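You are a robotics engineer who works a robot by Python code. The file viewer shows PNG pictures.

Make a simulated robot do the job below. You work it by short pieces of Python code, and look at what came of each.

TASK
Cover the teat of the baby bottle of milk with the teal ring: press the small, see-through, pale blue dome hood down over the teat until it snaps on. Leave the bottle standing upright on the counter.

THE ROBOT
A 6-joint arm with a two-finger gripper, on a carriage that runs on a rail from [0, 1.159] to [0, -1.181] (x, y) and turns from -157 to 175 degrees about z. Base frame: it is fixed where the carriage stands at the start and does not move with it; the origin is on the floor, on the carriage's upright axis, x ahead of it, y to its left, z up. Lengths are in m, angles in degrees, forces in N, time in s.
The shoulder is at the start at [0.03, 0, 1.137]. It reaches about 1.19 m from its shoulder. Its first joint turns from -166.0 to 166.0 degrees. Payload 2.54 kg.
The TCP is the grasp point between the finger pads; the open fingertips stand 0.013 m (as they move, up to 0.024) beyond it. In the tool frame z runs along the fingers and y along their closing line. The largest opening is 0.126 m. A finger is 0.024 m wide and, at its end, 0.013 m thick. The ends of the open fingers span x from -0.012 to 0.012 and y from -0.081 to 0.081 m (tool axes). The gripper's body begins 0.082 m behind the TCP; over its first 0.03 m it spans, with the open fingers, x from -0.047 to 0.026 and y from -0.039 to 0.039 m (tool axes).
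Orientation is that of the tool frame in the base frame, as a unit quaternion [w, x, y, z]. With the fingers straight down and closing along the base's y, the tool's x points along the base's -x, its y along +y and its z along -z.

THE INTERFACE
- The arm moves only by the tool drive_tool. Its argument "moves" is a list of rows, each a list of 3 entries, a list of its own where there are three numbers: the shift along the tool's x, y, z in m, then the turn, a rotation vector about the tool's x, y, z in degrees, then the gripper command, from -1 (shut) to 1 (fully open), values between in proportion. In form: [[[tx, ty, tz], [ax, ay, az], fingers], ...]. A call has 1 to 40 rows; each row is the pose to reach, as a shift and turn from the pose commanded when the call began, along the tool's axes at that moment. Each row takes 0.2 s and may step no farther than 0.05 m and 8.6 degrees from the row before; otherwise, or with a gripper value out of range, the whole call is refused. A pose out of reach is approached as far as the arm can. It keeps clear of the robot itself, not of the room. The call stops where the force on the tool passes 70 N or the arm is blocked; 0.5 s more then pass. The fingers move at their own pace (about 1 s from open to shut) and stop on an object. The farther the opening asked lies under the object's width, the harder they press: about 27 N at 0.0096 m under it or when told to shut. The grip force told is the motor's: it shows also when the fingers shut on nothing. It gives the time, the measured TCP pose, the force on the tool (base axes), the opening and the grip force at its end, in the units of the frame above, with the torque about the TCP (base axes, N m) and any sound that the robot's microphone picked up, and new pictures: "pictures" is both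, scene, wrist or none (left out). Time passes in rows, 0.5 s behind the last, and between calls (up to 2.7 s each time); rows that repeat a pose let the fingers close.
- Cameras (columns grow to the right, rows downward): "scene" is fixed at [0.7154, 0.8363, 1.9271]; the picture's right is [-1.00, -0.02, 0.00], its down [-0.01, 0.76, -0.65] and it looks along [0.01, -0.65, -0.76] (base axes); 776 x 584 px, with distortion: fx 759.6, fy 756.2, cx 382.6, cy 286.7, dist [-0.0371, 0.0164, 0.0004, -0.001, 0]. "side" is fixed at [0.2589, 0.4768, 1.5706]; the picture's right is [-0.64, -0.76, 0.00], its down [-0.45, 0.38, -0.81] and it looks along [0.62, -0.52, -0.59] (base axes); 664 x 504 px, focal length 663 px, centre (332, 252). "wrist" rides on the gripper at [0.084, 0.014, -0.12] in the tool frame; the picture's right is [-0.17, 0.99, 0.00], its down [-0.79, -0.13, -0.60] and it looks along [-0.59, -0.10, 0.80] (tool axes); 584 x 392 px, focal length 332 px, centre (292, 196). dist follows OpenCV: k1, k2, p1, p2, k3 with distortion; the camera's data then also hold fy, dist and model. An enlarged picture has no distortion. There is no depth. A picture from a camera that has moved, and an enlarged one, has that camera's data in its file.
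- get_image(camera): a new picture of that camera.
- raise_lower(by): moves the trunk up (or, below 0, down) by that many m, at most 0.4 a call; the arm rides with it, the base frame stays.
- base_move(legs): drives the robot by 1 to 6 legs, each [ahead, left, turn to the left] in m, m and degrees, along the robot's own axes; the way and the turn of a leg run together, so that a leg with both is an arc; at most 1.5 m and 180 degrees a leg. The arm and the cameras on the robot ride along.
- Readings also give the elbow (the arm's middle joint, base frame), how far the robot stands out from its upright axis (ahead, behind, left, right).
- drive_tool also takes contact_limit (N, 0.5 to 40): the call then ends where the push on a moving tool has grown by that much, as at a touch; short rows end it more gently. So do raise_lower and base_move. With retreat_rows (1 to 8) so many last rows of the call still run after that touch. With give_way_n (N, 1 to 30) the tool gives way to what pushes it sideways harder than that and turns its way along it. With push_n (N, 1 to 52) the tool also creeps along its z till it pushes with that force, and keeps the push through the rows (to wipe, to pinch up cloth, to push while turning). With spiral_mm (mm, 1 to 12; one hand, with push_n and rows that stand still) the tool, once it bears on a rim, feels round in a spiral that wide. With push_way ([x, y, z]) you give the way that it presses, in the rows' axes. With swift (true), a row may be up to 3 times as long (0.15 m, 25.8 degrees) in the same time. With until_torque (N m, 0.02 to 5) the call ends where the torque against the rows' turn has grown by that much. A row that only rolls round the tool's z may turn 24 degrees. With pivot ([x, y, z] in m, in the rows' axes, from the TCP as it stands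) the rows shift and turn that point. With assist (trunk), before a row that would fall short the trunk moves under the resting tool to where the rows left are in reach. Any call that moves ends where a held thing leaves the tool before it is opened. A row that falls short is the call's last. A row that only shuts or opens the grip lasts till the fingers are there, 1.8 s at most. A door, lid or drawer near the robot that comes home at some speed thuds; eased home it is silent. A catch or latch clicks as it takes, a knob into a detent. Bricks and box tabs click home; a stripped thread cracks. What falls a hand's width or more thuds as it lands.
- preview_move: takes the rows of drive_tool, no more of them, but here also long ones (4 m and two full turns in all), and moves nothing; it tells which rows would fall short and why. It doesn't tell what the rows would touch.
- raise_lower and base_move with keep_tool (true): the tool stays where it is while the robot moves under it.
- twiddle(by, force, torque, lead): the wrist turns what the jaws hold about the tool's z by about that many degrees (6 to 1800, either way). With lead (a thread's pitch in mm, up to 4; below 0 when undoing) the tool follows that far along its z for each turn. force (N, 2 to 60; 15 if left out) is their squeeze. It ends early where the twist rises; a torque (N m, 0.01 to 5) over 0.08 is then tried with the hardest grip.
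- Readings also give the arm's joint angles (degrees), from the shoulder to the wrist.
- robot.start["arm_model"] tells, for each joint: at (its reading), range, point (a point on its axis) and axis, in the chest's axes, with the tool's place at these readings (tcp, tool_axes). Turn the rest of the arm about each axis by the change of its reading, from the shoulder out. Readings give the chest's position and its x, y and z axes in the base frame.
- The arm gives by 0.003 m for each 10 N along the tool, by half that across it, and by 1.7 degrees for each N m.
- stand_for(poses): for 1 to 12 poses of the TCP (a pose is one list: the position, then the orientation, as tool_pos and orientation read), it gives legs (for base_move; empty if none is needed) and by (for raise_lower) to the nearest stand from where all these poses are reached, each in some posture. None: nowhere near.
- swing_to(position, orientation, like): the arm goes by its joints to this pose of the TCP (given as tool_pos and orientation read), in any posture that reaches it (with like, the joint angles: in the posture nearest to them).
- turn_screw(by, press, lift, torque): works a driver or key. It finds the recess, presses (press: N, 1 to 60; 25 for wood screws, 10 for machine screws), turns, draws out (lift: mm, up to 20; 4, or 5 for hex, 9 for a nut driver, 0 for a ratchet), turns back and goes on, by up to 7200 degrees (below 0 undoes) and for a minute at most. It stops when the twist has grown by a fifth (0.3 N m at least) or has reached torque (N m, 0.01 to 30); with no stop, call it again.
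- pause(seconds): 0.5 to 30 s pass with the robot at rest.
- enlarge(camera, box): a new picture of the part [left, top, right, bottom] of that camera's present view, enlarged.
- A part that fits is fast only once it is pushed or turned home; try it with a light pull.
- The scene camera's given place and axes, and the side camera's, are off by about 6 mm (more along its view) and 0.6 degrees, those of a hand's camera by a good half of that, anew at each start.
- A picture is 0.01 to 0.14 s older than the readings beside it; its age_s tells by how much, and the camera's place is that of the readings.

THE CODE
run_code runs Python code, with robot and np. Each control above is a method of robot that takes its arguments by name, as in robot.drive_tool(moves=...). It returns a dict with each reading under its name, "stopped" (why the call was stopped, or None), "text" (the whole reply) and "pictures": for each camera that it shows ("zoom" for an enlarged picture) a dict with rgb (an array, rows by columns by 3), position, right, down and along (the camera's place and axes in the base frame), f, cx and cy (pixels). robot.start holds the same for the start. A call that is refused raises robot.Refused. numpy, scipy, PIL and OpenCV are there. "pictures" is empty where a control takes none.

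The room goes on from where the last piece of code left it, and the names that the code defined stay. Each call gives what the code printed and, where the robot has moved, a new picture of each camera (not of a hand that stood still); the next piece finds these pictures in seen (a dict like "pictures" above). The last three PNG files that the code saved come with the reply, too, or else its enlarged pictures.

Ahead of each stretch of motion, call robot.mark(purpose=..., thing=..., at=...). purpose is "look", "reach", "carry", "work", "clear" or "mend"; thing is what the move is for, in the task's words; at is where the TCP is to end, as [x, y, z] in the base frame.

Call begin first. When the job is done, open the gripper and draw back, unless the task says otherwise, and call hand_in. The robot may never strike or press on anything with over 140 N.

Request:
begin()

```text
The code runs in /workdir/runs/start0.
time: 0.0
tool_pos: [0.508, -0.1005, 1.1667]
orientation: [0.0, -0.001, 1.0, 0.0]
contact_force: [-0.3, -0.2, -0.4]
ft_torque: [0.02, 0.02, 0.0]
grip_width: 0.1248
grasp_force: 0.1
joint angles: [11.9, 2.5, 0.0, 116.2, 0.0, 90.0, -11.9]
elbow: [0.0503, -0.003, 1.5837]
trunk travel left (down, up): [-0.358, 0.132]
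robot x, y, heading: [-0.0015, 0.0034, -0.1]
stands out: [0.556, 0.238, 1.389, 1.411]
chest position: [-0.0002, -0.0, 1.1378]
chest axes: [[1.0, 0.0, 0.0], [0.0, 1.0, 0.0], [0.0, 0.0, 1.0]]
at 0 s; pictures: scene, wrist, side
```

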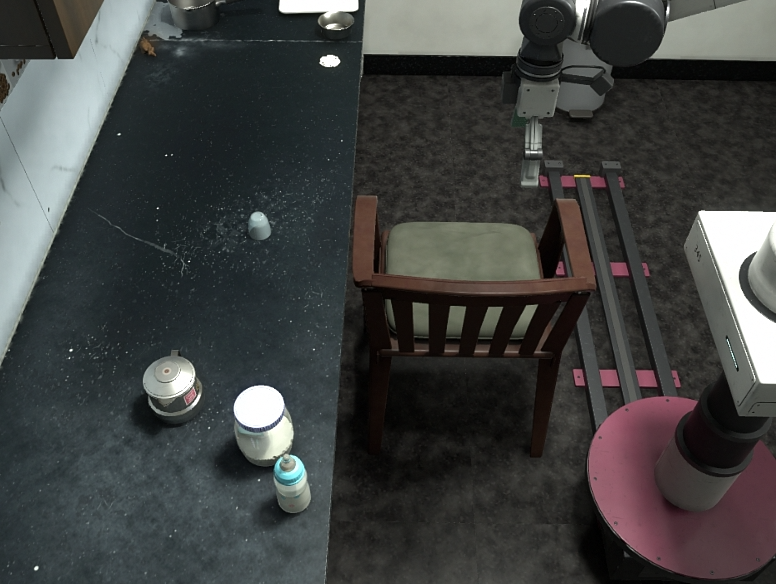

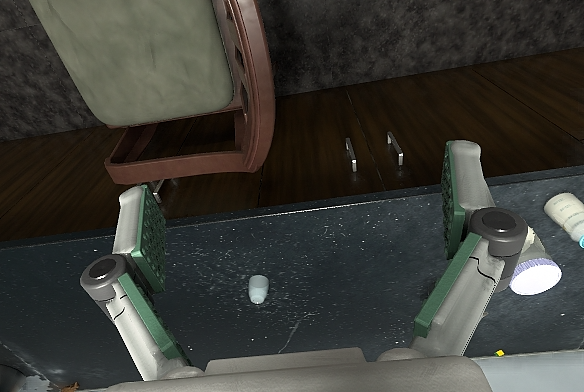

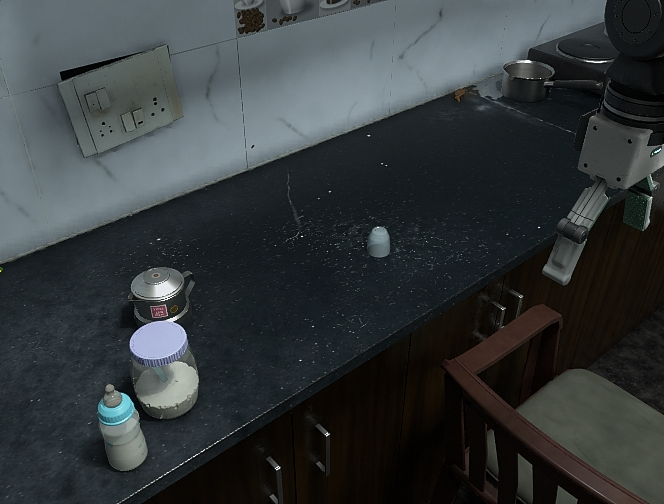

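```python
from PIL import Image
import json
print(robot.start.keys())
print(robot.start['arm_model'])
def save(p,name):
    Image.fromarray(np.asarray(p['rgb']).astype(np.uint8)).save(name)
Z={}
def zoom(cam,box,name):
    r=robot.enlarge(camera=cam,box=box)
    p=r['pictures']['zoom']; Z[name]=p; save(p,name+'.png')
    print(name,{k:v for k,v in p.items() if k!='rgb'},p['rgb'].shape)
    return p
zoom('scene',[240,440,340,525],'sb')
zoom('side',[70,375,180,480],'db')
zoom('scene',[220,195,300,255],'sh')
for k,p in robot.start['pictures'].items(): print(k,{a:b for a,b in p.items() if a!='rgb'})
```

```text
dict_keys(['stopped', 'text', 'time', 'tool_pos', 'orientation', 'contact_force', 'ft_torque', 'grip_width', 'grasp_force', 'joint angles', 'elbow', 'trunk travel left (down, up)', 'robot x, y, heading', 'stands out', 'chest position', 'chest axes', 'pictures', 'arm_model'])
{'at': [11.89, 2.45, 0.0, 116.17, 0.0, 90.0, -11.89], 'range': [[-164.0, 164.0], [-52.0, 84.0], [0.0, 0.0], [28.0, 167.0], [-164.0, 164.0], [-115.0, 115.0], [-172.0, 172.0]], 'point': [[0.03, 0.0, -0.178], [0.03, 0.0, 0.0], [0.0356, -0.0012, 0.134], [0.0487, -0.0039, 0.4468], [0.4113, -0.0802, 0.2647], [0.5091, -0.1008, 0.2647], [0.5091, -0.1008, 0.1997]], 'axis': [[0.0, 0.0, -1.0], [0.0, 0.0, 0.0], [0.0, 0.0, 0.0], [0.0, 0.0, 0.0], [0.9786, -0.206, 0.0], [0.206, 0.9786, -0.0001], [0.0, -0.0001, -1.0]], 'slides': [False, False, False, False, False, False, False], 'tcp': [0.5091, -0.1009, 0.029], 'tool_axes': [[-1.0, 0.0, 0.0], [0.0, 1.0, -0.0001], [0.0, -0.0001, -1.0]]}
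sb {'position': array([0.7154, 0.8363, 1.9271]), 'right': array([-0.9998, -0.0186,  0.    ]), 'down': array([-0.014 ,  0.7556, -0.6549]), 'along': array([ 0.0122, -0.6548, -0.7557]), 'f': 5146.4, 'cx': 1017.0, 'cy': -1044.5, 'age_s': 0.049} (584, 776, 3)
db {'position': array([0.2589, 0.4768, 1.5706]), 'right': array([-0.6447, -0.7645,  0.    ]), 'down': array([-0.4486,  0.3783, -0.8097]), 'along': array([ 0.619 , -0.522 , -0.5869]), 'f': 3182.4, 'cx': 1325.6, 'cy': -590.4, 'age_s': 0.046} (504, 664, 3)
sh {'position': array([0.7154, 0.8363, 1.9271]), 'right': array([-0.9998, -0.0186,  0.    ]), 'down': array([-0.014 ,  0.7556, -0.6549]), 'along': array([ 0.0122, -0.6548, -0.7557]), 'f': 7328.6, 'cx': 1572.0, 'cy': 890.6, 'age_s': 0.049} (584, 776, 3)
scene {'position': array([0.7154, 0.8363, 1.9271]), 'right': array([-0.9998, -0.0186,  0.    ]), 'down': array([-0.014 ,  0.7556, -0.6549]), 'along': array([ 0.0122, -0.6548, -0.7557]), 'f': 759.6, 'cx': 382.6, 'cy': 286.7, 'fy': 756.2, 'dist': array([-0.0371,  0.0164,  0.0004, -0.001 ,  0.    ]), 'model': 'radial', 'age_s': 0.049}
wrist {'position': array([ 0.4248, -0.0862,  1.2882]), 'right': array([1.662e-01, 9.861e-01, 1.000e-04]), 'down': array([ 0.7892, -0.1331,  0.5995]), 'along': array([ 0.5913, -0.0995, -0.8003]), 'f': 331.5, 'cx': 292.0, 'cy': 196.0, 'age_s': 0.029}
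side {'position': array([0.2589, 0.4768, 1.5706]), 'right': array([-0.6447, -0.7645,  0.    ]), 'down': array([-0.4486,  0.3783, -0.8097]), 'along': array([ 0.619 , -0.522 , -0.5869]), 'f': 663.0, 'cx': 332.0, 'cy': 252.0, 'age_s': 0.046}
at 0 s; pictures: sb.png, db.png, sh.png
```

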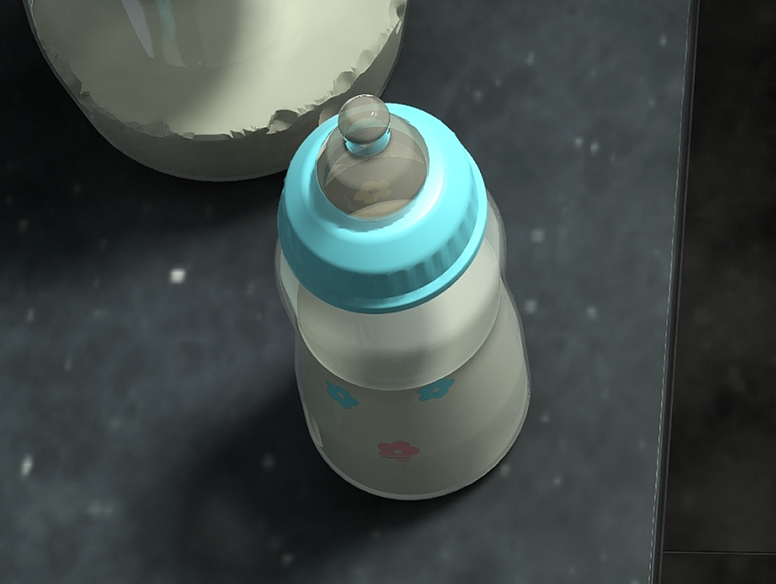

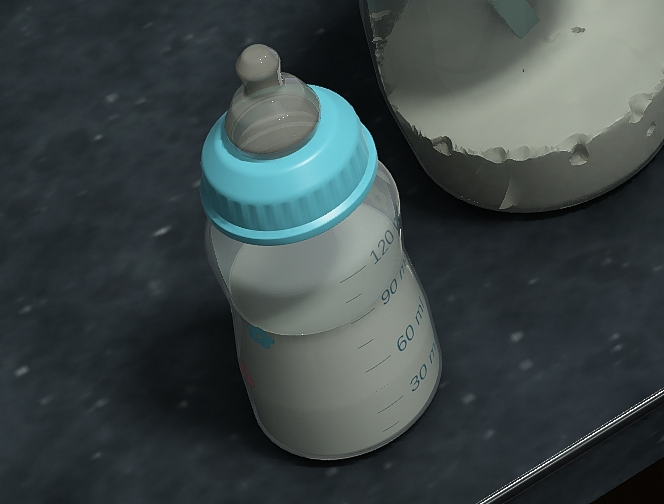

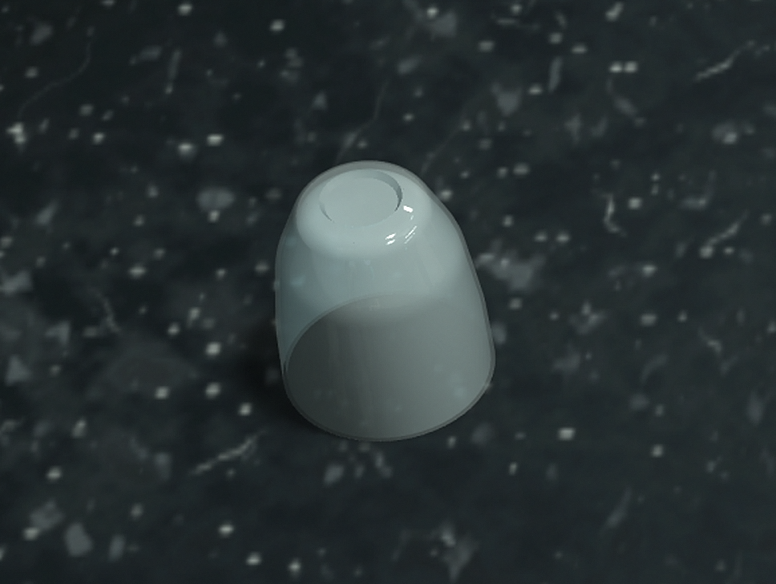

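```python
zoom('side',[345,215,415,268],'dh')
zoom('wrist',[225,265,295,312],'wh')
zoom('wrist',[494,180,584,300],'wb')
```

```text
dh {'position': array([0.2589, 0.4768, 1.5706]), 'right': array([-0.6447, -0.7645,  0.    ]), 'down': array([-0.4486,  0.3783, -0.8097]), 'along': array([ 0.619 , -0.522 , -0.5869]), 'f': 6289.1, 'cx': -123.3, 'cy': 351.6, 'age_s': 0.046} (504, 664, 3)
wh {'position': array([ 0.4248, -0.0862,  1.2882]), 'right': array([1.662e-01, 9.861e-01, 1.000e-04]), 'down': array([ 0.7892, -0.1331,  0.5995]), 'along': array([ 0.5913, -0.0995, -0.8003]), 'f': 2764.9, 'cx': 558.9, 'cy': -575.5, 'age_s': 0.029} (392, 584, 3)
wb {'position': array([ 0.4248, -0.0862,  1.2882]), 'right': array([1.662e-01, 9.861e-01, 1.000e-04]), 'down': array([ 0.7892, -0.1331,  0.5995]), 'along': array([ 0.5913, -0.0995, -0.8003]), 'f': 1082.9, 'cx': -369.9, 'cy': 52.3, 'age_s': 0.029} (392, 584, 3)
at 0 s; pictures: dh.png, wh.png, wb.png
```

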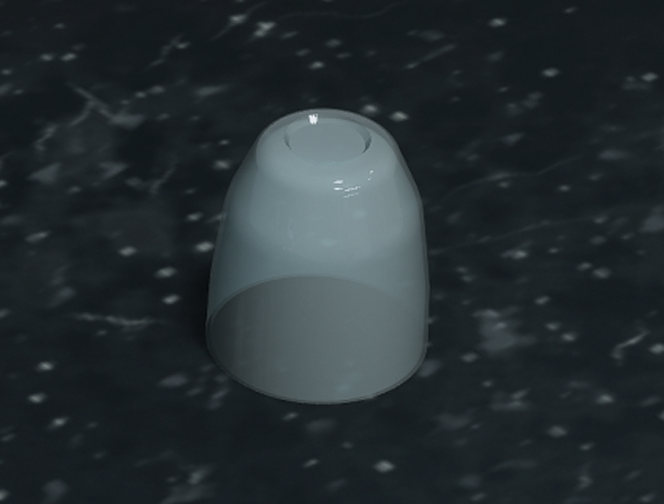

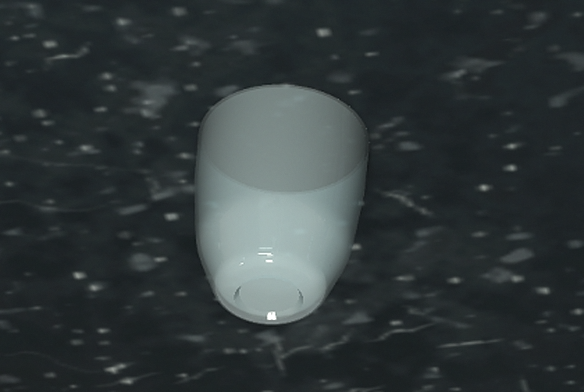

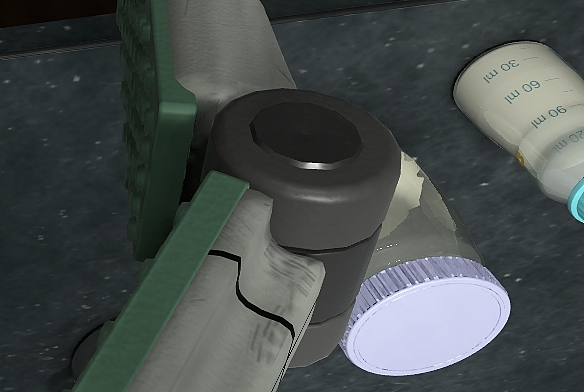

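```python
def ray(p,u,v):
    d=np.array(p['along'])+np.array(p['right'])*(u-p['cx'])/p['f']+np.array(p['down'])*(v-p['cy'])/p.get('fy',p['f'])
    return np.array(p['position']),d/np.linalg.norm(d)
def tri(rs):
    A=np.zeros((3,3));b=np.zeros(3)
    for o,d in rs:
        M=np.eye(3)-np.outer(d,d);A+=M;b+=M@o
    x=np.linalg.solve(A,b)
    return x,[np.round(np.linalg.norm(np.cross(x-o,d)),4) for o,d in rs]
def proj(p,X):
    d=np.asarray(X)-p['position']; z=d@p['along']
    return np.stack([p['cx']+p['f']*(d@p['right'])/z,p['cy']+p.get('fy',p['f'])*(d@p['down'])/z],-1)
def onz(p,u,v,z):
    o,d=ray(p,u,v); return o+d*(z-o[2])/d[2]
ht=[ray(Z['sh'],361,198),ray(Z['dh'],328,139),ray(Z['wh'],269,296)]
hb=[ray(Z['sh'],388,366),ray(Z['dh'],317,338),ray(Z['wh'],283,138)]
for r in (ht,hb):
    print(tri(r),tri(r[:2]),tri(r[1:]),tri([r[0],r[2]]))
print('teat',tri([ray(Z['sb'],364,119),ray(Z['db'],258,66)]))
print('ring',tri([ray(Z['sb'],383,213),ray(Z['db'],290,175)]))
print('base',tri([ray(Z['sb'],414,392),ray(Z['db'],346,385)]))
for n,w in(('sh',211),('dh',221),('wh',169)):
    x=tri(hb)[0]; print(w/Z[n]['f']*((x-Z[n]['position'])@Z[n]['along']))
```

```text
(array([ 0.98495124, -0.25376697,  0.87688407]), [np.float64(0.0032), np.float64(0.0021), np.float64(0.0043)]) (array([ 0.9846769 , -0.25212801,  0.88085528]), [np.float64(0.0014), np.float64(0.0014)]) (array([ 0.98621773, -0.25353897,  0.87451726]), [np.float64(0.0029), np.float64(0.0029)]) (array([ 0.98426807, -0.25448807,  0.8759286 ]), [np.float64(0.0036), np.float64(0.0036)])
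(array([ 0.98535613, -0.254049  ,  0.82821247]), [np.float64(0.0029), np.float64(0.0022), np.float64(0.004)]) (array([ 0.98502653, -0.25211409,  0.83235593]), [np.float64(0.0013), np.float64(0.0013)]) (array([ 0.98664512, -0.25393927,  0.82583441]), [np.float64(0.0029), np.float64(0.0029)]) (array([ 0.98467262, -0.25482705,  0.82718288]), [np.float64(0.0033), np.float64(0.0033)])
teat (array([0.85993351, 0.32377652, 0.96185305]), [np.float64(0.0017), np.float64(0.0017)])
ring (array([0.8598738 , 0.32363747, 0.92028928]), [np.float64(0.0016), np.float64(0.0016)])
base (array([0.8606869 , 0.32396701, 0.83345909]), [np.float64(0.0023), np.float64(0.0023)])
0.04455983064527044
0.044518607514788304
0.04378180269695701
at 0 s; pictures: none, as the robot has not moved
```

```python
from scipy.spatial.transform import Rotation as Rot
def q2R(q): return Rot.from_quat([q[1],q[2],q[3],q[0]])
def R2q(R): x,y,z,w=R.as_quat(); return [w,x,y,z]
Rdown=Rot.from_matrix(np.diag([-1,1,-1.]))
def ori(yaw,tilt): return Rot.from_euler('z',yaw,degrees=True)*Rot.from_euler('y',-tilt,degrees=True)*Rdown
print(ori(0,30).apply([0,0,1]))
S=robot.start['pictures']
print('jar lid',tri([ray(S['scene'],259,406),ray(S['side'],158,340)]))
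print('chair back L',tri([ray(S['scene'],360,281),ray(S['side'],447,364)]))
print('chair arm end',tri([ray(S['scene'],367,197),ray(S['side'],552,309)]))
for t in (0,10,15,20,25,30,40):
  for yaw in (0,-15):
    r=robot.stand_for(poses=[[0.985,-0.254,0.853]+R2q(ori(yaw,t))])
    r2=robot.stand_for(poses=[[0.985,-0.254,0.853]+R2q(ori(yaw,t)),[0.86,0.324,0.94]+R2q(ori(-yaw,t)),[0.86,0.324,1.02]+R2q(ori(-yaw,t))])
    print(t,yaw,r['text'].replace('\n',' | '),'//',r2['text'].replace('\n',' | '))
```

```text
[ 0.5        0.        -0.8660254]
jar lid (array([0.91115495, 0.2327895 , 0.95037104]), [np.float64(0.0018), np.float64(0.0018)])
chair back L (array([ 0.7841385 , -0.24456765,  0.69227083]), [np.float64(0.0035), np.float64(0.0035)])
chair arm end (array([ 0.78092358, -0.58153802,  0.63537292]), [np.float64(0.0002), np.float64(0.0002)])
0 0 legs: None | by: None // legs: None | by: None
0 -15 legs: None | by: None // legs: None | by: None
10 0 legs: None | by: None // legs: None | by: None
10 -15 legs: None | by: None // legs: None | by: None
15 0 legs: [[-0.0001, -0.15, 0.0]] | by: 0.0 // legs: [[-0.0001, -0.15, 0.0]] | by: 0.0
15 -15 legs: [[-0.0001, -0.15, 0.0]] | by: 0.0 // legs: [[-0.0001, -0.15, 0.0]] | by: 0.0
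20 0 legs: [[0.0, -0.0754, 0.0]] | by: 0.0 // legs: [[0.0, -0.0754, 0.0]] | by: 0.0
20 -15 legs: [[0.0, -0.0754, 0.0]] | by: 0.0 // legs: [] | by: 0.0
25 0 legs: [[-0.0001, -0.15, 0.0]] | by: 0.0 // legs: [] | by: 0.0
25 -15 legs: [[0.0, -0.0754, 0.0]] | by: 0.0 // legs: [] | by: 0.0
30 0 legs: [[-0.0001, -0.15, 0.0]] | by: 0.0 // legs: [] | by: 0.0
30 -15 legs: [[0.0, -0.0754, 0.0]] | by: 0.0 // legs: [] | by: 0.0
40 0 legs: [[-0.0001, -0.15, 0.0]] | by: 0.0 // legs: [] | by: 0.0
40 -15 legs: [[0.0, -0.0754, 0.0]] | by: 0.0 // legs: [] | by: 0.0
at 0 s; pictures: scene, wrist, side
```

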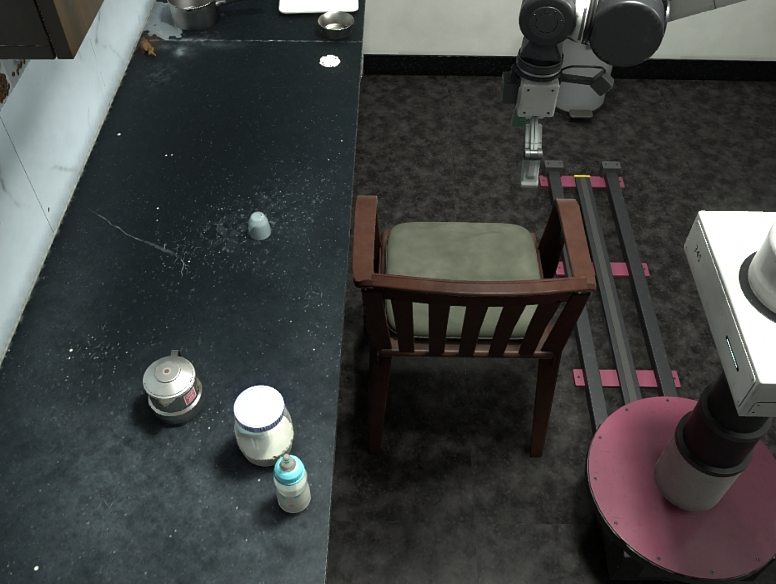

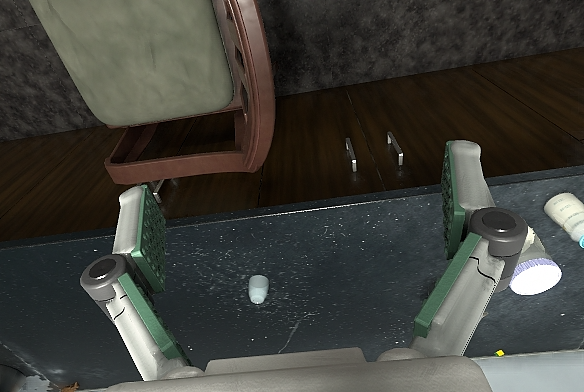

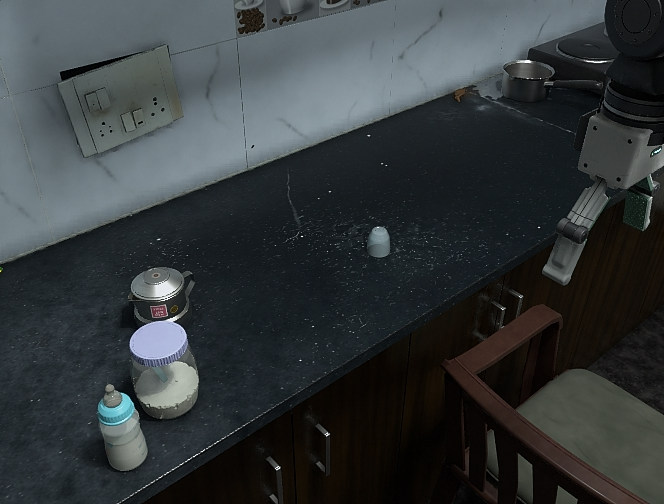

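```python
import cv2
cmdP=np.array(robot.start['tool_pos']); cmdR=q2R(robot.start['orientation'])
def row(P,R,g,P0=None,R0=None):
    P0=cmdP if P0 is None else P0; R0=cmdR if R0 is None else R0
    return [R0.inv().apply(np.asarray(P)-P0).tolist(),(R0.inv()*R).as_rotvec(degrees=True).tolist(),float(g)]
for t in (18,20,22,25,28):
    R=ori(-15,t); G=np.array([0.985,-0.254,0.865])
    r=robot.preview_move(moves=[row(G-R.apply([0,0,0.08]),R,0.2),row(G+[0.006,0,0],R,0.2),row(G+[0,0,0.03],R,0.2),row([0.86,0.324,1.03],ori(20,t),0.2),row([0.86,0.324,0.94],ori(20,t),0.2)])
    print(t,r['text'])
def circ(c,r,n=90,R=None):
    a=np.linspace(0,2*np.pi,n); pts=np.stack([r*np.cos(a),r*np.sin(a),0*a],1)
    if R is not None: pts=R.apply(pts)
    return np.asarray(c)+pts
def draw(p,curves,name,scale=1):
    im=cv2.resize(np.asarray(p['rgb']).astype(np.uint8),None,fx=scale,fy=scale,interpolation=cv2.INTER_CUBIC).copy()
    for c in curves:
        uv=proj(p,c)*scale
        cv2.polylines(im,[np.round(uv*16).astype(np.int32)],False,(255,40,40),1,cv2.LINE_AA,4)
    Image.fromarray(im).save(name)
prof=[(0,0.0222),(0.01,0.0216),(0.02,0.0207),(0.03,0.0193),(0.04,0.0165),(0.047,0.0135),(0.049,0.008)]
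c=onz(Z['dh'],317,338,0.83)
draw(Z['dh'],[circ(c+[0,0,h],r) for h,r in prof],'o1.png',2)
```

```text
18 every row is in reach
20 every row is in reach
22 every row is in reach
25 every row is in reach
28 every row is in reach
at 0 s; pictures: scene, wrist, side, o1.png
```

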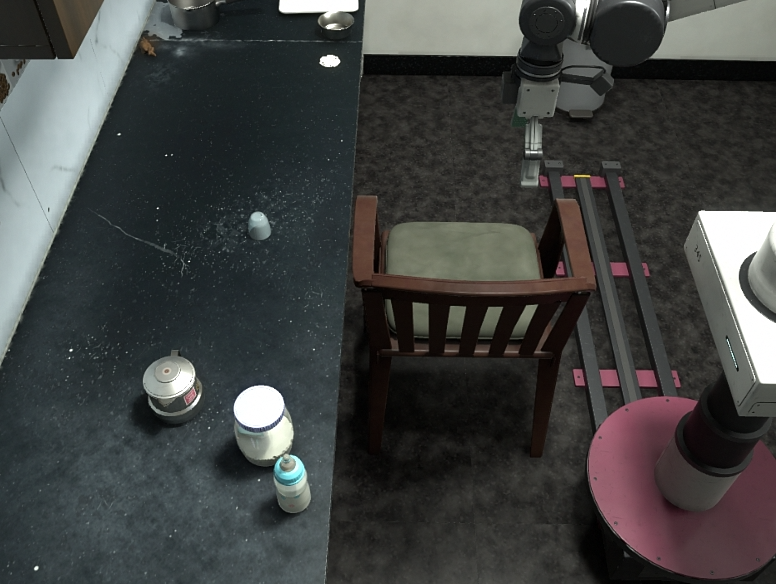

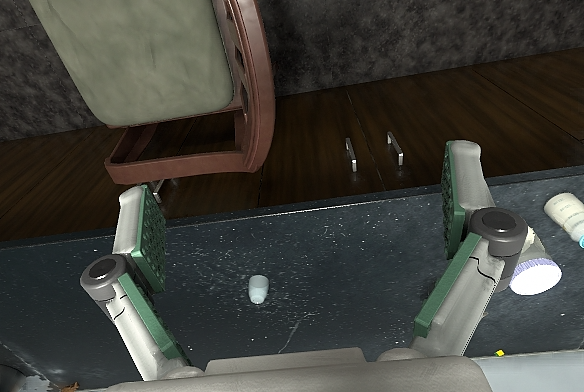

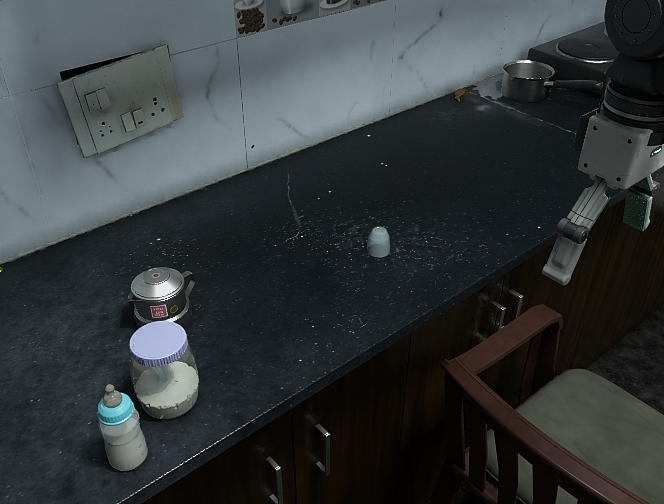

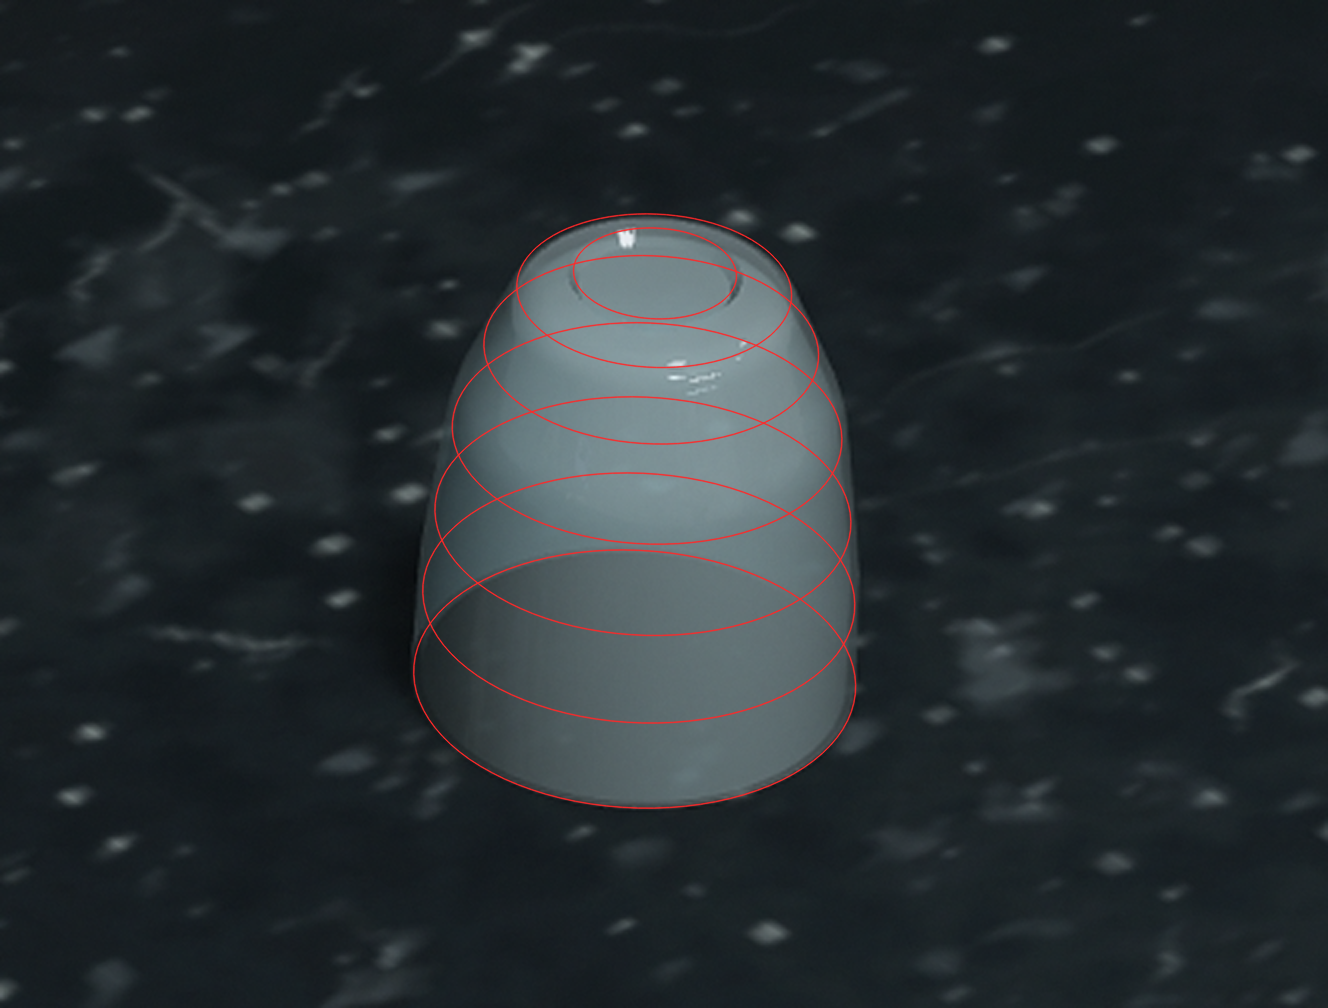

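```python
from scipy.spatial.transform import Slerp
cmdG=1.0
def ease(n):
    t=np.arange(1,n+1)/n; return 0.5-0.5*np.cos(np.pi*t)
def run(Ps,Rs,Gs,**kw):
    global cmdP,cmdR,cmdG,last
    rows=[row(P,R,g) for P,R,g in zip(Ps,Rs,Gs)]
    last=robot.drive_tool(moves=rows,**kw)
    cmdP=np.array(Ps[-1],float);cmdR=Rs[-1];cmdG=Gs[-1]
    print(last['text']); print('cmd',cmdP.round(4),np.round(R2q(cmdR),4))
    return last
def go(P,R,g,n,**kw):
    s=ease(n); sl=Slerp([0,1],Rot.concatenate([cmdR,R]))
    return run([cmdP+(np.asarray(P)-cmdP)*k for k in s],[sl(min(k,1)) for k in s],[cmdG+(g-cmdG)*k for k in s],**kw)
Rg=ori(-15,20)
G=np.array([0.985,-0.254,0.85])-Rg.apply([0,0,0.014])
pre=G-Rg.apply([0,0,0.07])
robot.mark(purpose='reach',thing='pale blue dome hood',at=G.round(4).tolist())
go(pre,Rg,0.25,19)
```

```text
time: 4.3
tool_pos: [0.9579, -0.249, 0.9294]
orientation: [0.17, 0.13, 0.977, -0.024]
contact_force: [0.1, 0.4, 0.3]
ft_torque: [-0.03, -0.02, 0.01]
grip_width: 0.0765
grasp_force: 0.0
joint angles: [14.9, 65.3, 0.0, 114.9, -0.3, 70.2, 0.3]
elbow: [0.424, -0.104, 1.3236]
joints allow a turn about the tool's z of: [170.0, -170.0]
trunk travel left (down, up): [-0.358, 0.132]
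robot x, y, heading: [-0.0015, 0.0034, -0.1]
stands out: [0.99, 0.238, 1.389, 1.411]
chest position: [-0.0002, -0.0, 1.1378]
chest axes: [[1.0, 0.0, 0.0], [0.0, 1.0, 0.0], [0.0, 0.0, 1.0]]
cmd [ 0.9572 -0.2466  0.9289] [ 0.1722  0.1285  0.9764 -0.0227]
at 4 s; pictures: scene, wrist, side
```

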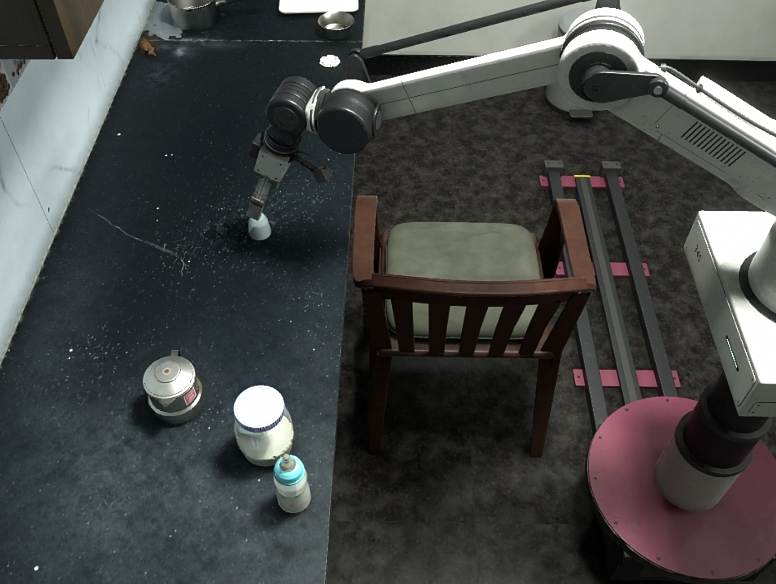

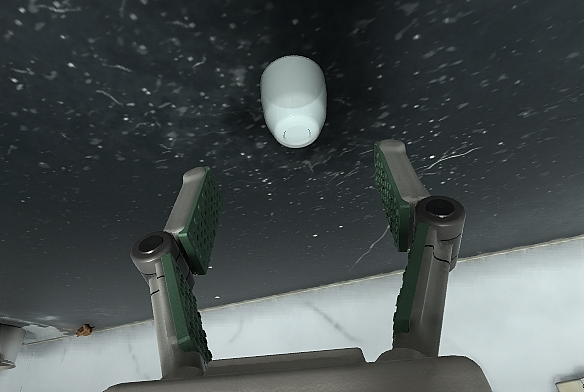

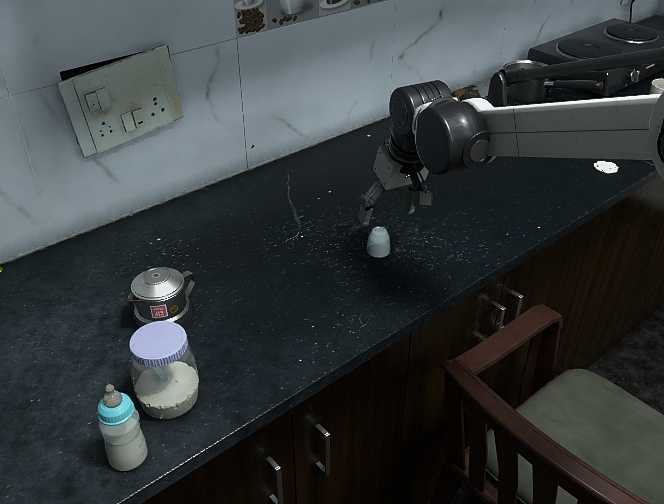

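```python
S1=dict(seen); L1=last
print({k:v for k,v in seen['wrist'].items() if k!='rgb'})
zoom('wrist',[215,48,375,156],'wh1')
zoom('wrist',[140,100,470,322],'wf1')
zoom('side',[335,160,465,265],'dh1')
```

```text
{'position': array([ 0.847 , -0.2022,  1.0145]), 'right': array([0.4094, 0.9108, 0.0532]), 'down': array([ 0.4882, -0.268 ,  0.8306]), 'along': array([ 0.7708, -0.3141, -0.5543]), 'f': 331.5, 'cx': 292.0, 'cy': 196.0, 'age_s': 0.029}
wh1 {'position': array([ 0.847 , -0.2022,  1.0145]), 'right': array([0.4094, 0.9108, 0.0532]), 'down': array([ 0.4882, -0.268 ,  0.8306]), 'along': array([ 0.7708, -0.3141, -0.5543]), 'f': 1203.2, 'cx': 281.1, 'cy': 537.2, 'age_s': 0.029} (392, 584, 3)
wf1 {'position': array([ 0.847 , -0.2022,  1.0145]), 'right': array([0.4094, 0.9108, 0.0532]), 'down': array([ 0.4882, -0.268 ,  0.8306]), 'along': array([ 0.7708, -0.3141, -0.5543]), 'f': 585.4, 'cx': 269.0, 'cy': 169.5, 'age_s': 0.029} (392, 584, 3)
dh1 {'position': array([0.2589, 0.4768, 1.5706]), 'right': array([-0.6447, -0.7645,  0.    ]), 'down': array([-0.4486,  0.3783, -0.8097]), 'along': array([ 0.619 , -0.522 , -0.5869]), 'f': 3182.4, 'cx': 5.6, 'cy': 441.6, 'age_s': 0.047} (504, 664, 3)
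at 4 s; pictures: wh1.png, wf1.png, dh1.png
```

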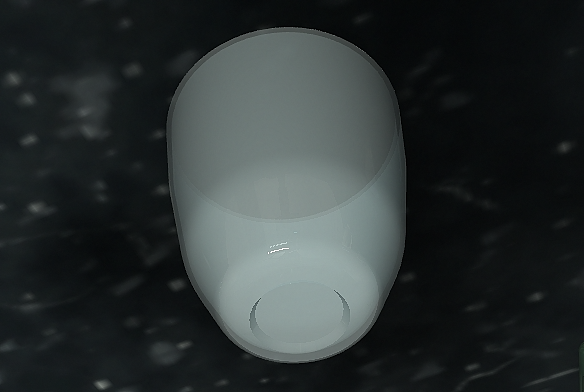

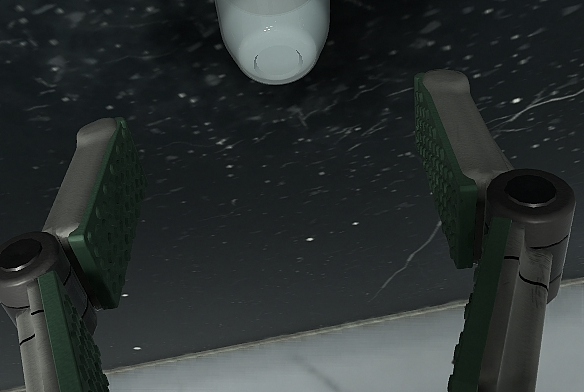

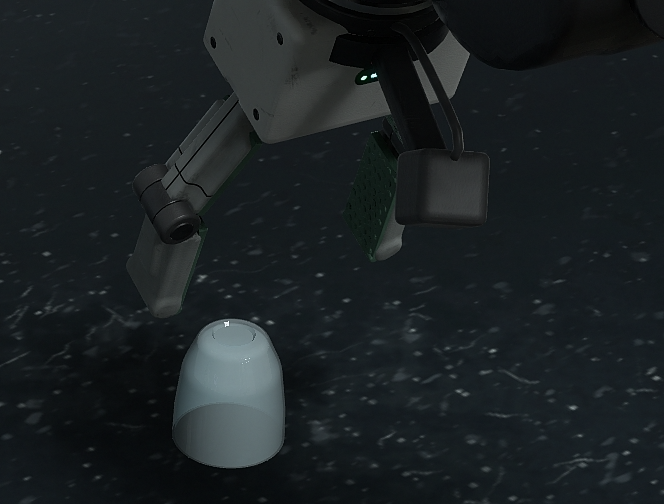

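```python
from scipy.optimize import least_squares
def fitcirc(p,uv,z):
    P=np.array([onz(p,u,v,z) for u,v in uv])[:,:2]
    s=least_squares(lambda x:np.linalg.norm(P-x[:2],axis=1)-x[2],[*P.mean(0),0.02]); return s.x.round(4),np.abs(s.fun).max().round(5)
rim=[(288,27),(166,135),(401,112),(200,62),(365,52),(240,37),(330,33),(277,223)]
for z in (0.82,0.825,0.83,0.835): print(z,fitcirc(Z['wh1'],rim,z),onz(Z['wh1'],300,314,z+0.0485).round(4))
print(tri(ht+[ray(Z['wh1'],300,314)]),tri([ht[2],ray(Z['wh1'],300,314)]))
def toolpose(r): return np.array(r['tool_pos']),q2R(r['orientation'])
P1,R1=toolpose(L1)
def on_tool_y(p,u,v,y,P,R):
    o,d=ray(p,u,v); o=R.inv().apply(o-P); d=R.inv().apply(d); return o+d*(y-o[1])/d[1]
w=L1['grip_width']/2
for nm,a,b in (('tip near',(122,118),(416,74)),('base near',(82,236),(461,187)),('base far',(117,308),(456,267))):
    print(nm,on_tool_y(Z['wf1'],*a,-w,P1,R1).round(4),on_tool_y(Z['wf1'],*b,w,P1,R1).round(4))
def pad(y,P,R,z0=-0.02,z1=0.021,x=0.012): return P+R.apply([[x,y,z0],[x,y,z1],[-x,y,z1],[-x,y,z0],[x,y,z0]])
draw(Z['wf1'],[pad(w,P1,R1),pad(-w,P1,R1)],'o1.png',2)
draw(Z['dh1'],[pad(w,P1,R1),pad(-w,P1,R1),circ([0.985,-0.254,0.828],0.0222)],'o2.png',2)
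zoom('scene',[215,150,345,248],'sh1')
draw(Z['sh1'],[pad(w,P1,R1),pad(-w,P1,R1),circ([0.985,-0.254,0.828],0.0222)],'o3.png',2)
import os; os.remove('sh1.png')
```

```text
0.82 (array([ 0.989 , -0.2539,  0.0227]), np.float64(0.00028)) [ 0.9887 -0.2538  0.8685]
0.825 (array([ 0.9853, -0.2526,  0.0221]), np.float64(0.00028)) [ 0.9838 -0.252   0.8735]
0.83 (array([ 0.9817, -0.2513,  0.0215]), np.float64(0.00027)) [ 0.979  -0.2503  0.8785]
0.835 (array([ 0.978 , -0.2499,  0.0209]), np.float64(0.00026)) [ 0.9741 -0.2485  0.8835]
(array([ 0.98396928, -0.25287052,  0.87679318]), [np.float64(0.004), np.float64(0.0027), np.float64(0.0034), np.float64(0.0028)]) (array([ 0.98662213, -0.253235  ,  0.87065093]), [np.float64(0.0002), np.float64(0.0002)])
tip near [ 0.0063 -0.0382  0.0172] [ 0.0172  0.0382 -0.0019]
base near [ 0.0045 -0.0382 -0.0281] [ 0.0155  0.0382 -0.0407]
base far [-0.0191 -0.0382 -0.0282] [-0.0062  0.0382 -0.0392]
sh1 {'position': array([0.7154, 0.8363, 1.9271]), 'right': array([-0.9998, -0.0186,  0.    ]), 'down': array([-0.014 ,  0.7556, -0.6549]), 'along': array([ 0.0122, -0.6548, -0.7557]), 'f': 4485.2, 'cx': 994.9, 'cy': 812.9, 'age_s': 0.05} (584, 776, 3)
at 4 s; pictures: o1.png, o2.png, o3.png
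```

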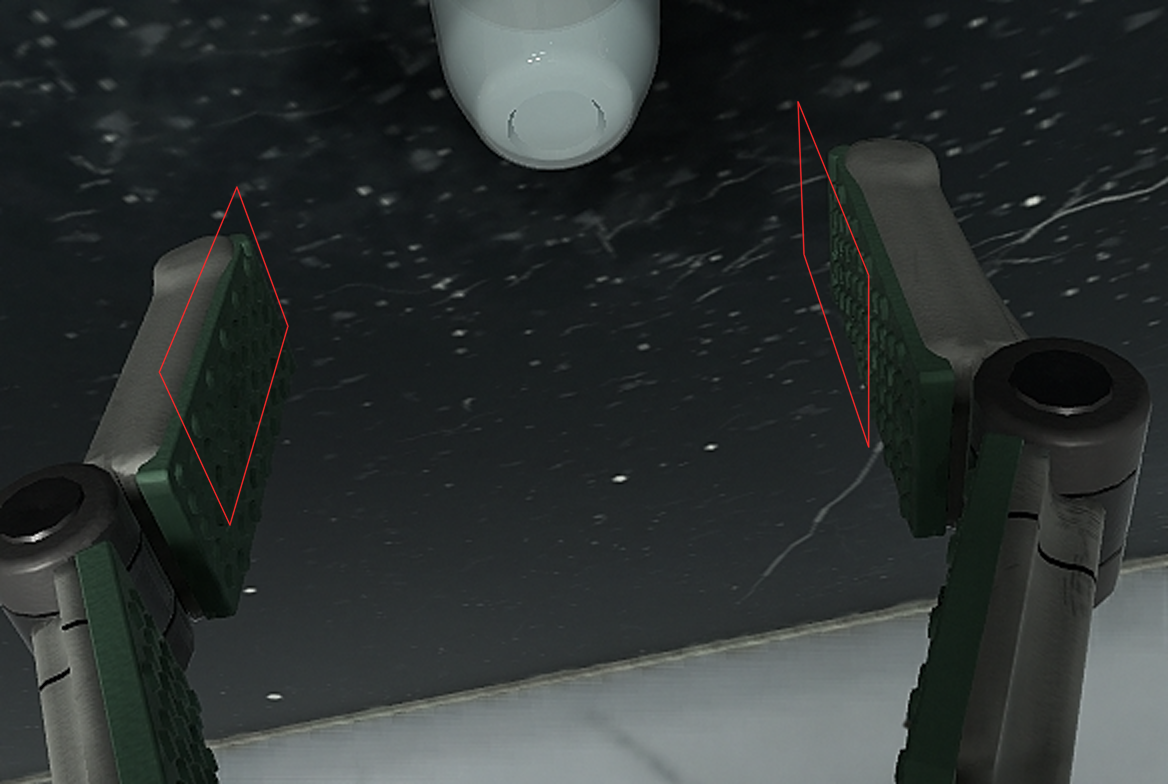

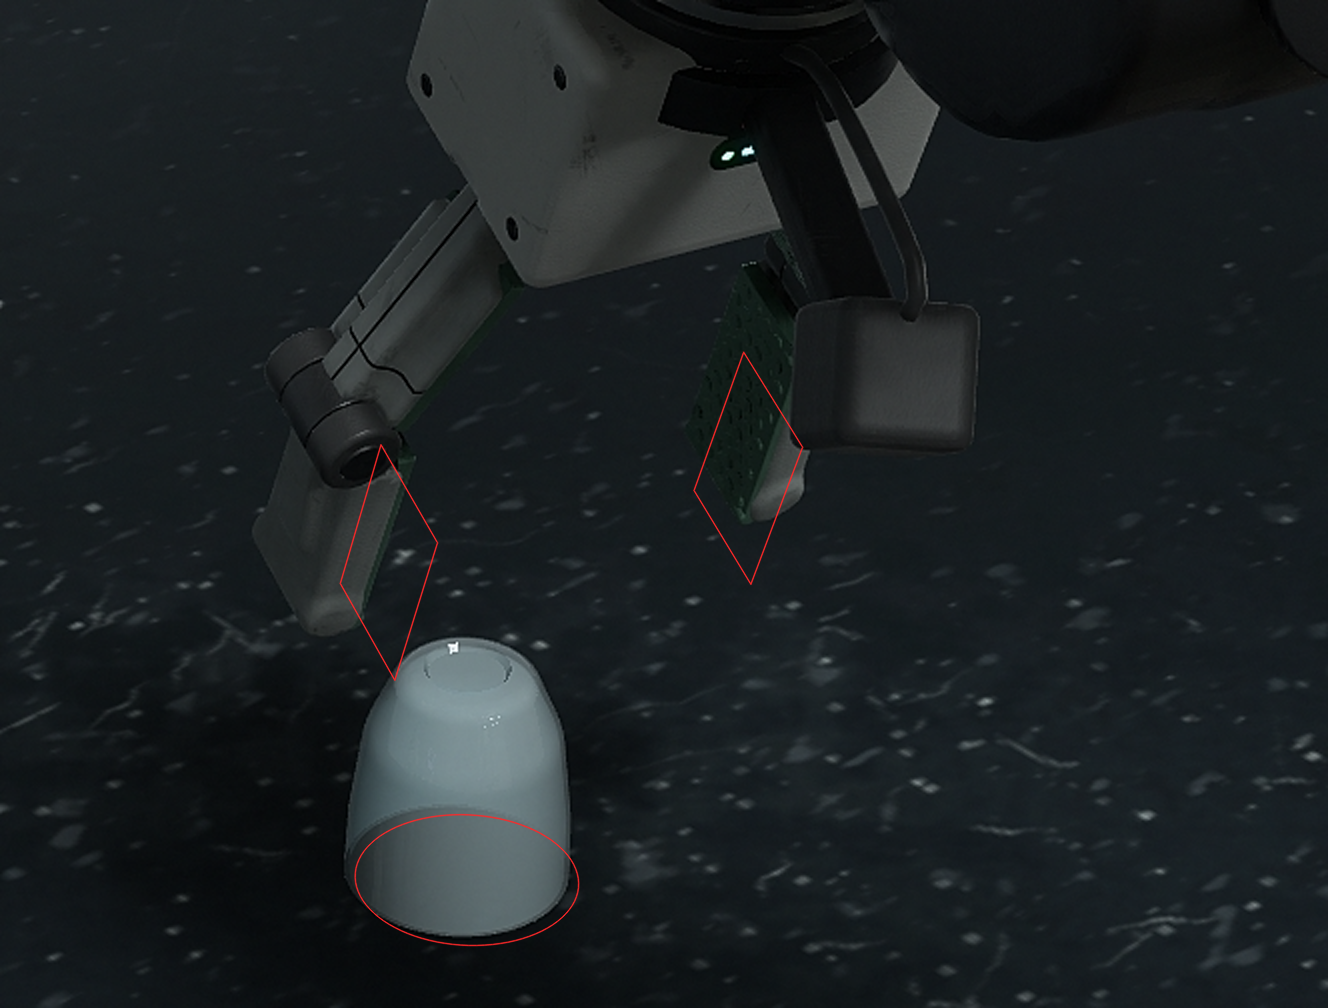

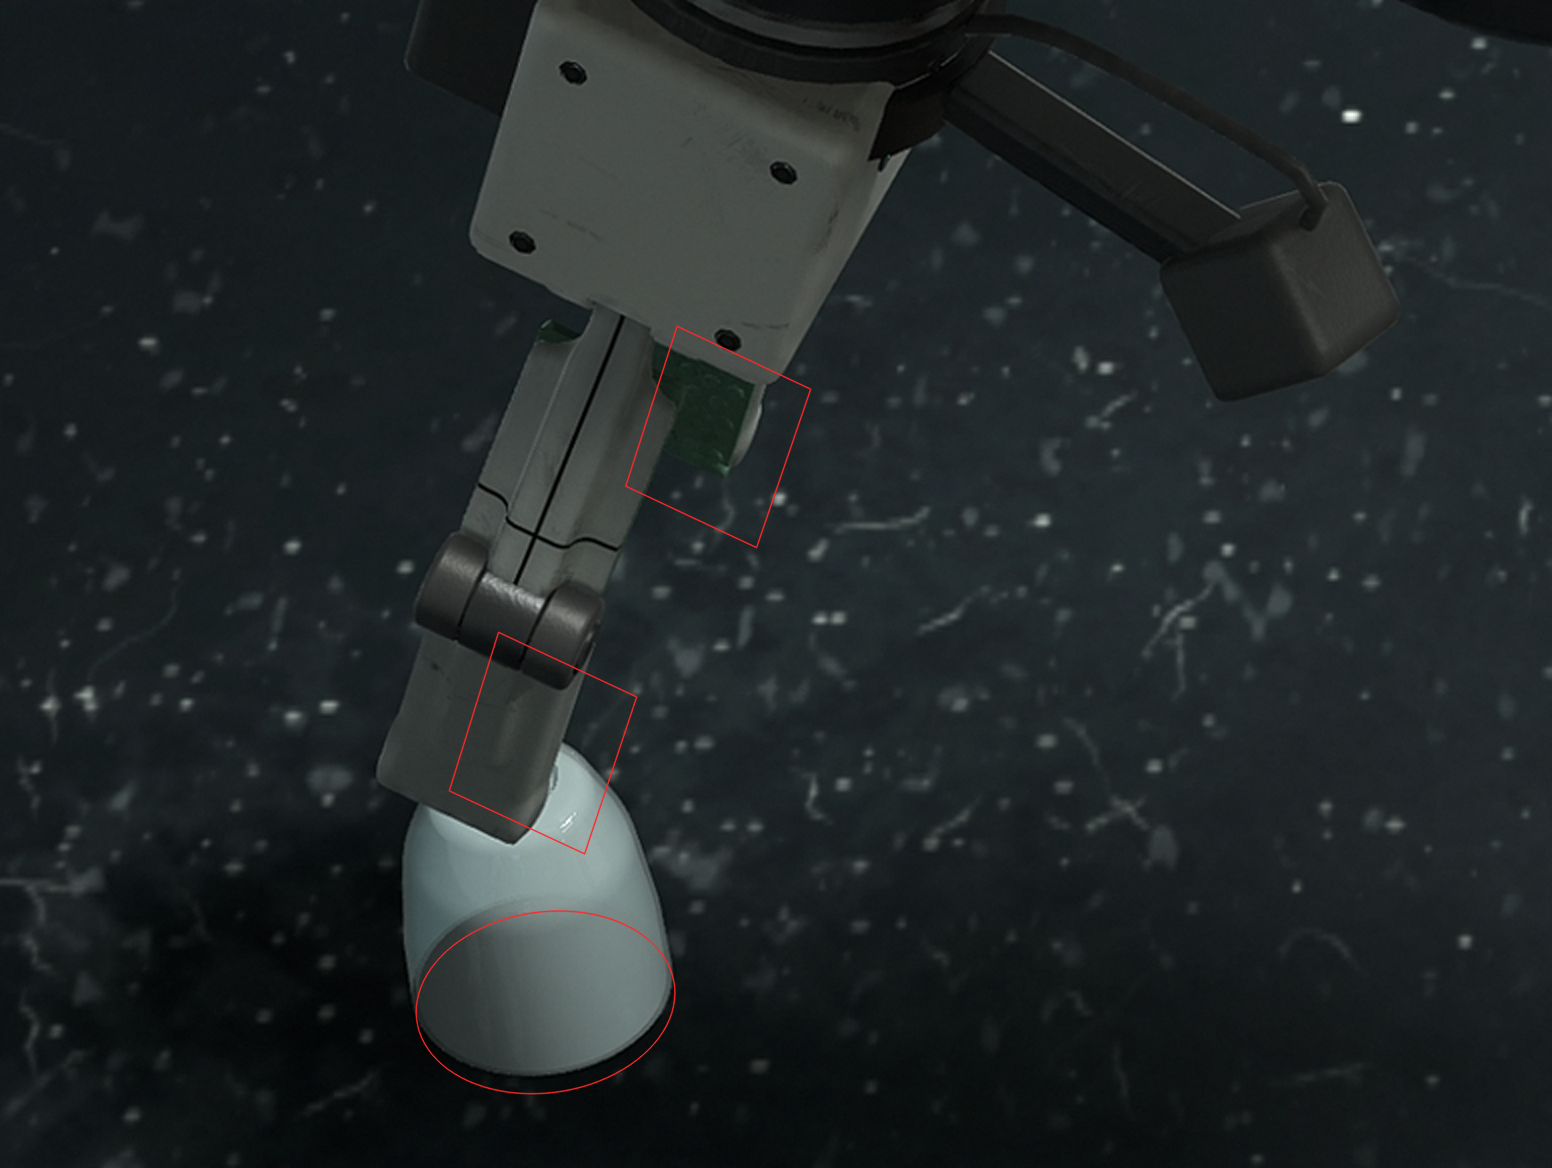

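```python
def T(x): return R1.inv().apply(np.asarray(x)-P1).round(4)
for nm,a,b in (('R pad near',(745,521),(727,472)),('L outer near',(312,633),(513,842)),('L outer far',(253,533),(378,778)),('screw1',(513,228),(728,340)),('screw2',(560,77),(783,173)),('screw3',(427,85),(573,73))):
    x,e=tri([ray(Z['dh1'],a[0]/2,a[1]/2),ray(Z['sh1'],b[0]/2,b[1]/2)]); print(nm,T(x),e)
print('hood base fixed cams',T(tri(hb[:2])[0]),'top',T(tri(ht[:2])[0]))
print('hood base wrist',T([0.9865,-0.253,0.8235]),T([0.9865,-0.253,0.871]))
def sym(p,a,b,w,P,R):
    f=lambda d:(on_tool_y(p,*a,-w+d[0],P,R)-on_tool_y(p,*b,w+d[0],P,R))[[0,2]]
    s=least_squares(f,[0.]); return s.x.round(4),on_tool_y(p,*a,-w+s.x[0],P,R).round(4),s.fun.round(4)
for nm,a,b in (('tip near',(124,119),(415,75)),('base near',(82,236),(461,187)),('base far',(117,308),(456,267))):
    print(nm,sym(Z['wf1'],a,b,w,P1,R1))
```

```text
R pad near [ 0.0036 -0.0396  0.0106] [np.float64(0.0015), np.float64(0.0015)]
L outer near [0.0031 0.0526 0.0105] [np.float64(0.0013), np.float64(0.0013)]
L outer far [-0.0203  0.0543  0.0082] [np.float64(0.0013), np.float64(0.0013)]
screw1 [ 0.0087  0.0396 -0.1041] [np.float64(0.0013), np.float64(0.0013)]
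screw2 [ 0.0087  0.0395 -0.1418] [np.float64(0.0013), np.float64(0.0013)]
screw3 [-0.0222  0.0379 -0.1234] [np.float64(0.0141), np.float64(0.0141)]
hood base fixed cams [0.0074 0.0044 0.1004] top [-0.0087  0.0041  0.0547]
hood base wrist [0.0088 0.0039 0.1093] [-0.0072  0.0038  0.0646]
tip near (array([0.0024]), array([ 0.0087, -0.0358,  0.0122]), array([-0.0002, -0.0001]))
base near (array([0.0024]), array([ 0.0081, -0.0358, -0.0322]), array([-0.0001, -0.0001]))
base far (array([0.0021]), array([-0.0151, -0.0361, -0.0319]), array([-0.0003, -0.0004]))
at 4 s; pictures: none, as the robot has not moved
```

```python
P0,R0=toolpose(robot.start)
print('tip when open',sym(S['wrist'],(144,186),(449,142),0.0624,P0,R0))
# correct the bookkeeping of the commanded pose (start was exactly straight down)
cmdP=np.array([0.5089,-0.1009,1.1668])+(Rdown*R0.inv()).apply(cmdP-P0); cmdR=Rdown*R0.inv()*cmdR
print('cmd',cmdP,'meas',P1)
HB=P1+R1.apply([0.0145,0.002,0.1045]); print('hood base',HB)
fwd=np.array([np.cos(np.radians(-15)),np.sin(np.radians(-15)),0])
G=HB+[0,0,0.013]+0.002*fwd-Rg.apply([0,0,0.0155]); print(G)
robot.mark(purpose='reach',thing='pale blue dome hood',at=G.round(4).tolist())
go(G+0.5*(cmdP-P1),Rg,0.0,8)
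S2=dict(last['pictures']);L2=last
zoom('wrist',[190,110,410,258],'wh2')
zoom('side',[335,190,435,265],'dh2')
zoom('scene',[210,175,310,250],'sh2')
```

```text
tip when open (array([0.0016]), array([ 0.0142, -0.0608, -0.0067]), array([0.0002, 0.0001]))
cmd [ 0.95785622 -0.24786241  0.92903418] meas [ 0.9579 -0.249   0.9294]
hood base [ 0.97928082 -0.25301902  0.82614687]
[ 0.976092   -0.25216458  0.85371211]
time: 6.5
tool_pos: [0.9773, -0.2515, 0.8525]
orientation: [0.17, 0.13, 0.977, -0.024]
contact_force: [0.2, -1.3, 0.0]
ft_torque: [0.03, 0.0, -0.02]
grip_width: 0.061
grasp_force: 0.0
joint angles: [14.8, 74.1, 0.0, 116.6, -0.3, 70.2, 0.4]
elbow: [0.4454, -0.1081, 1.2598]
joints allow a turn about the tool's z of: [170.0, -170.0]
trunk travel left (down, up): [-0.358, 0.132]
robot x, y, heading: [-0.0015, 0.0034, -0.1]
stands out: [1.006, 0.238, 1.389, 1.411]
chest position: [-0.0002, -0.0, 1.1378]
chest axes: [[1.0, 0.0, 0.0], [0.0, 1.0, 0.0], [0.0, 0.0, 1.0]]
cmd [ 0.9761 -0.2516  0.8535] [ 0.1722  0.1285  0.9764 -0.0227]
wh2 {'position': array([ 0.8642, -0.206 ,  0.9373]), 'right': array([0.408 , 0.9113, 0.0549]), 'down': array([ 0.4875, -0.2683,  0.8309]), 'along': array([ 0.7719, -0.3122, -0.5537]), 'f': 878.0, 'cx': 270.8, 'cy': 227.8, 'age_s': 0.031} (392, 584, 3)
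dh2 {'position': array([0.2589, 0.4768, 1.5706]), 'right': array([-0.6447, -0.7645,  0.    ]), 'down': array([-0.4486,  0.3783, -0.8097]), 'along': array([ 0.619 , -0.522 , -0.5869]), 'f': 4402.4, 'cx': -19.9, 'cy': 414.7, 'age_s': 0.049} (504, 664, 3)
sh2 {'position': array([0.7154, 0.8363, 1.9271]), 'right': array([-0.9998, -0.0186,  0.    ]), 'down': array([-0.014 ,  0.7556, -0.6549]), 'along': array([ 0.0122, -0.6548, -0.7557]), 'f': 5862.9, 'cx': 1335.5, 'cy': 867.9, 'age_s': 0.051} (584, 776, 3)
at 7 s; pictures: scene, wrist, side, wh2.png, dh2.png, sh2.png
```

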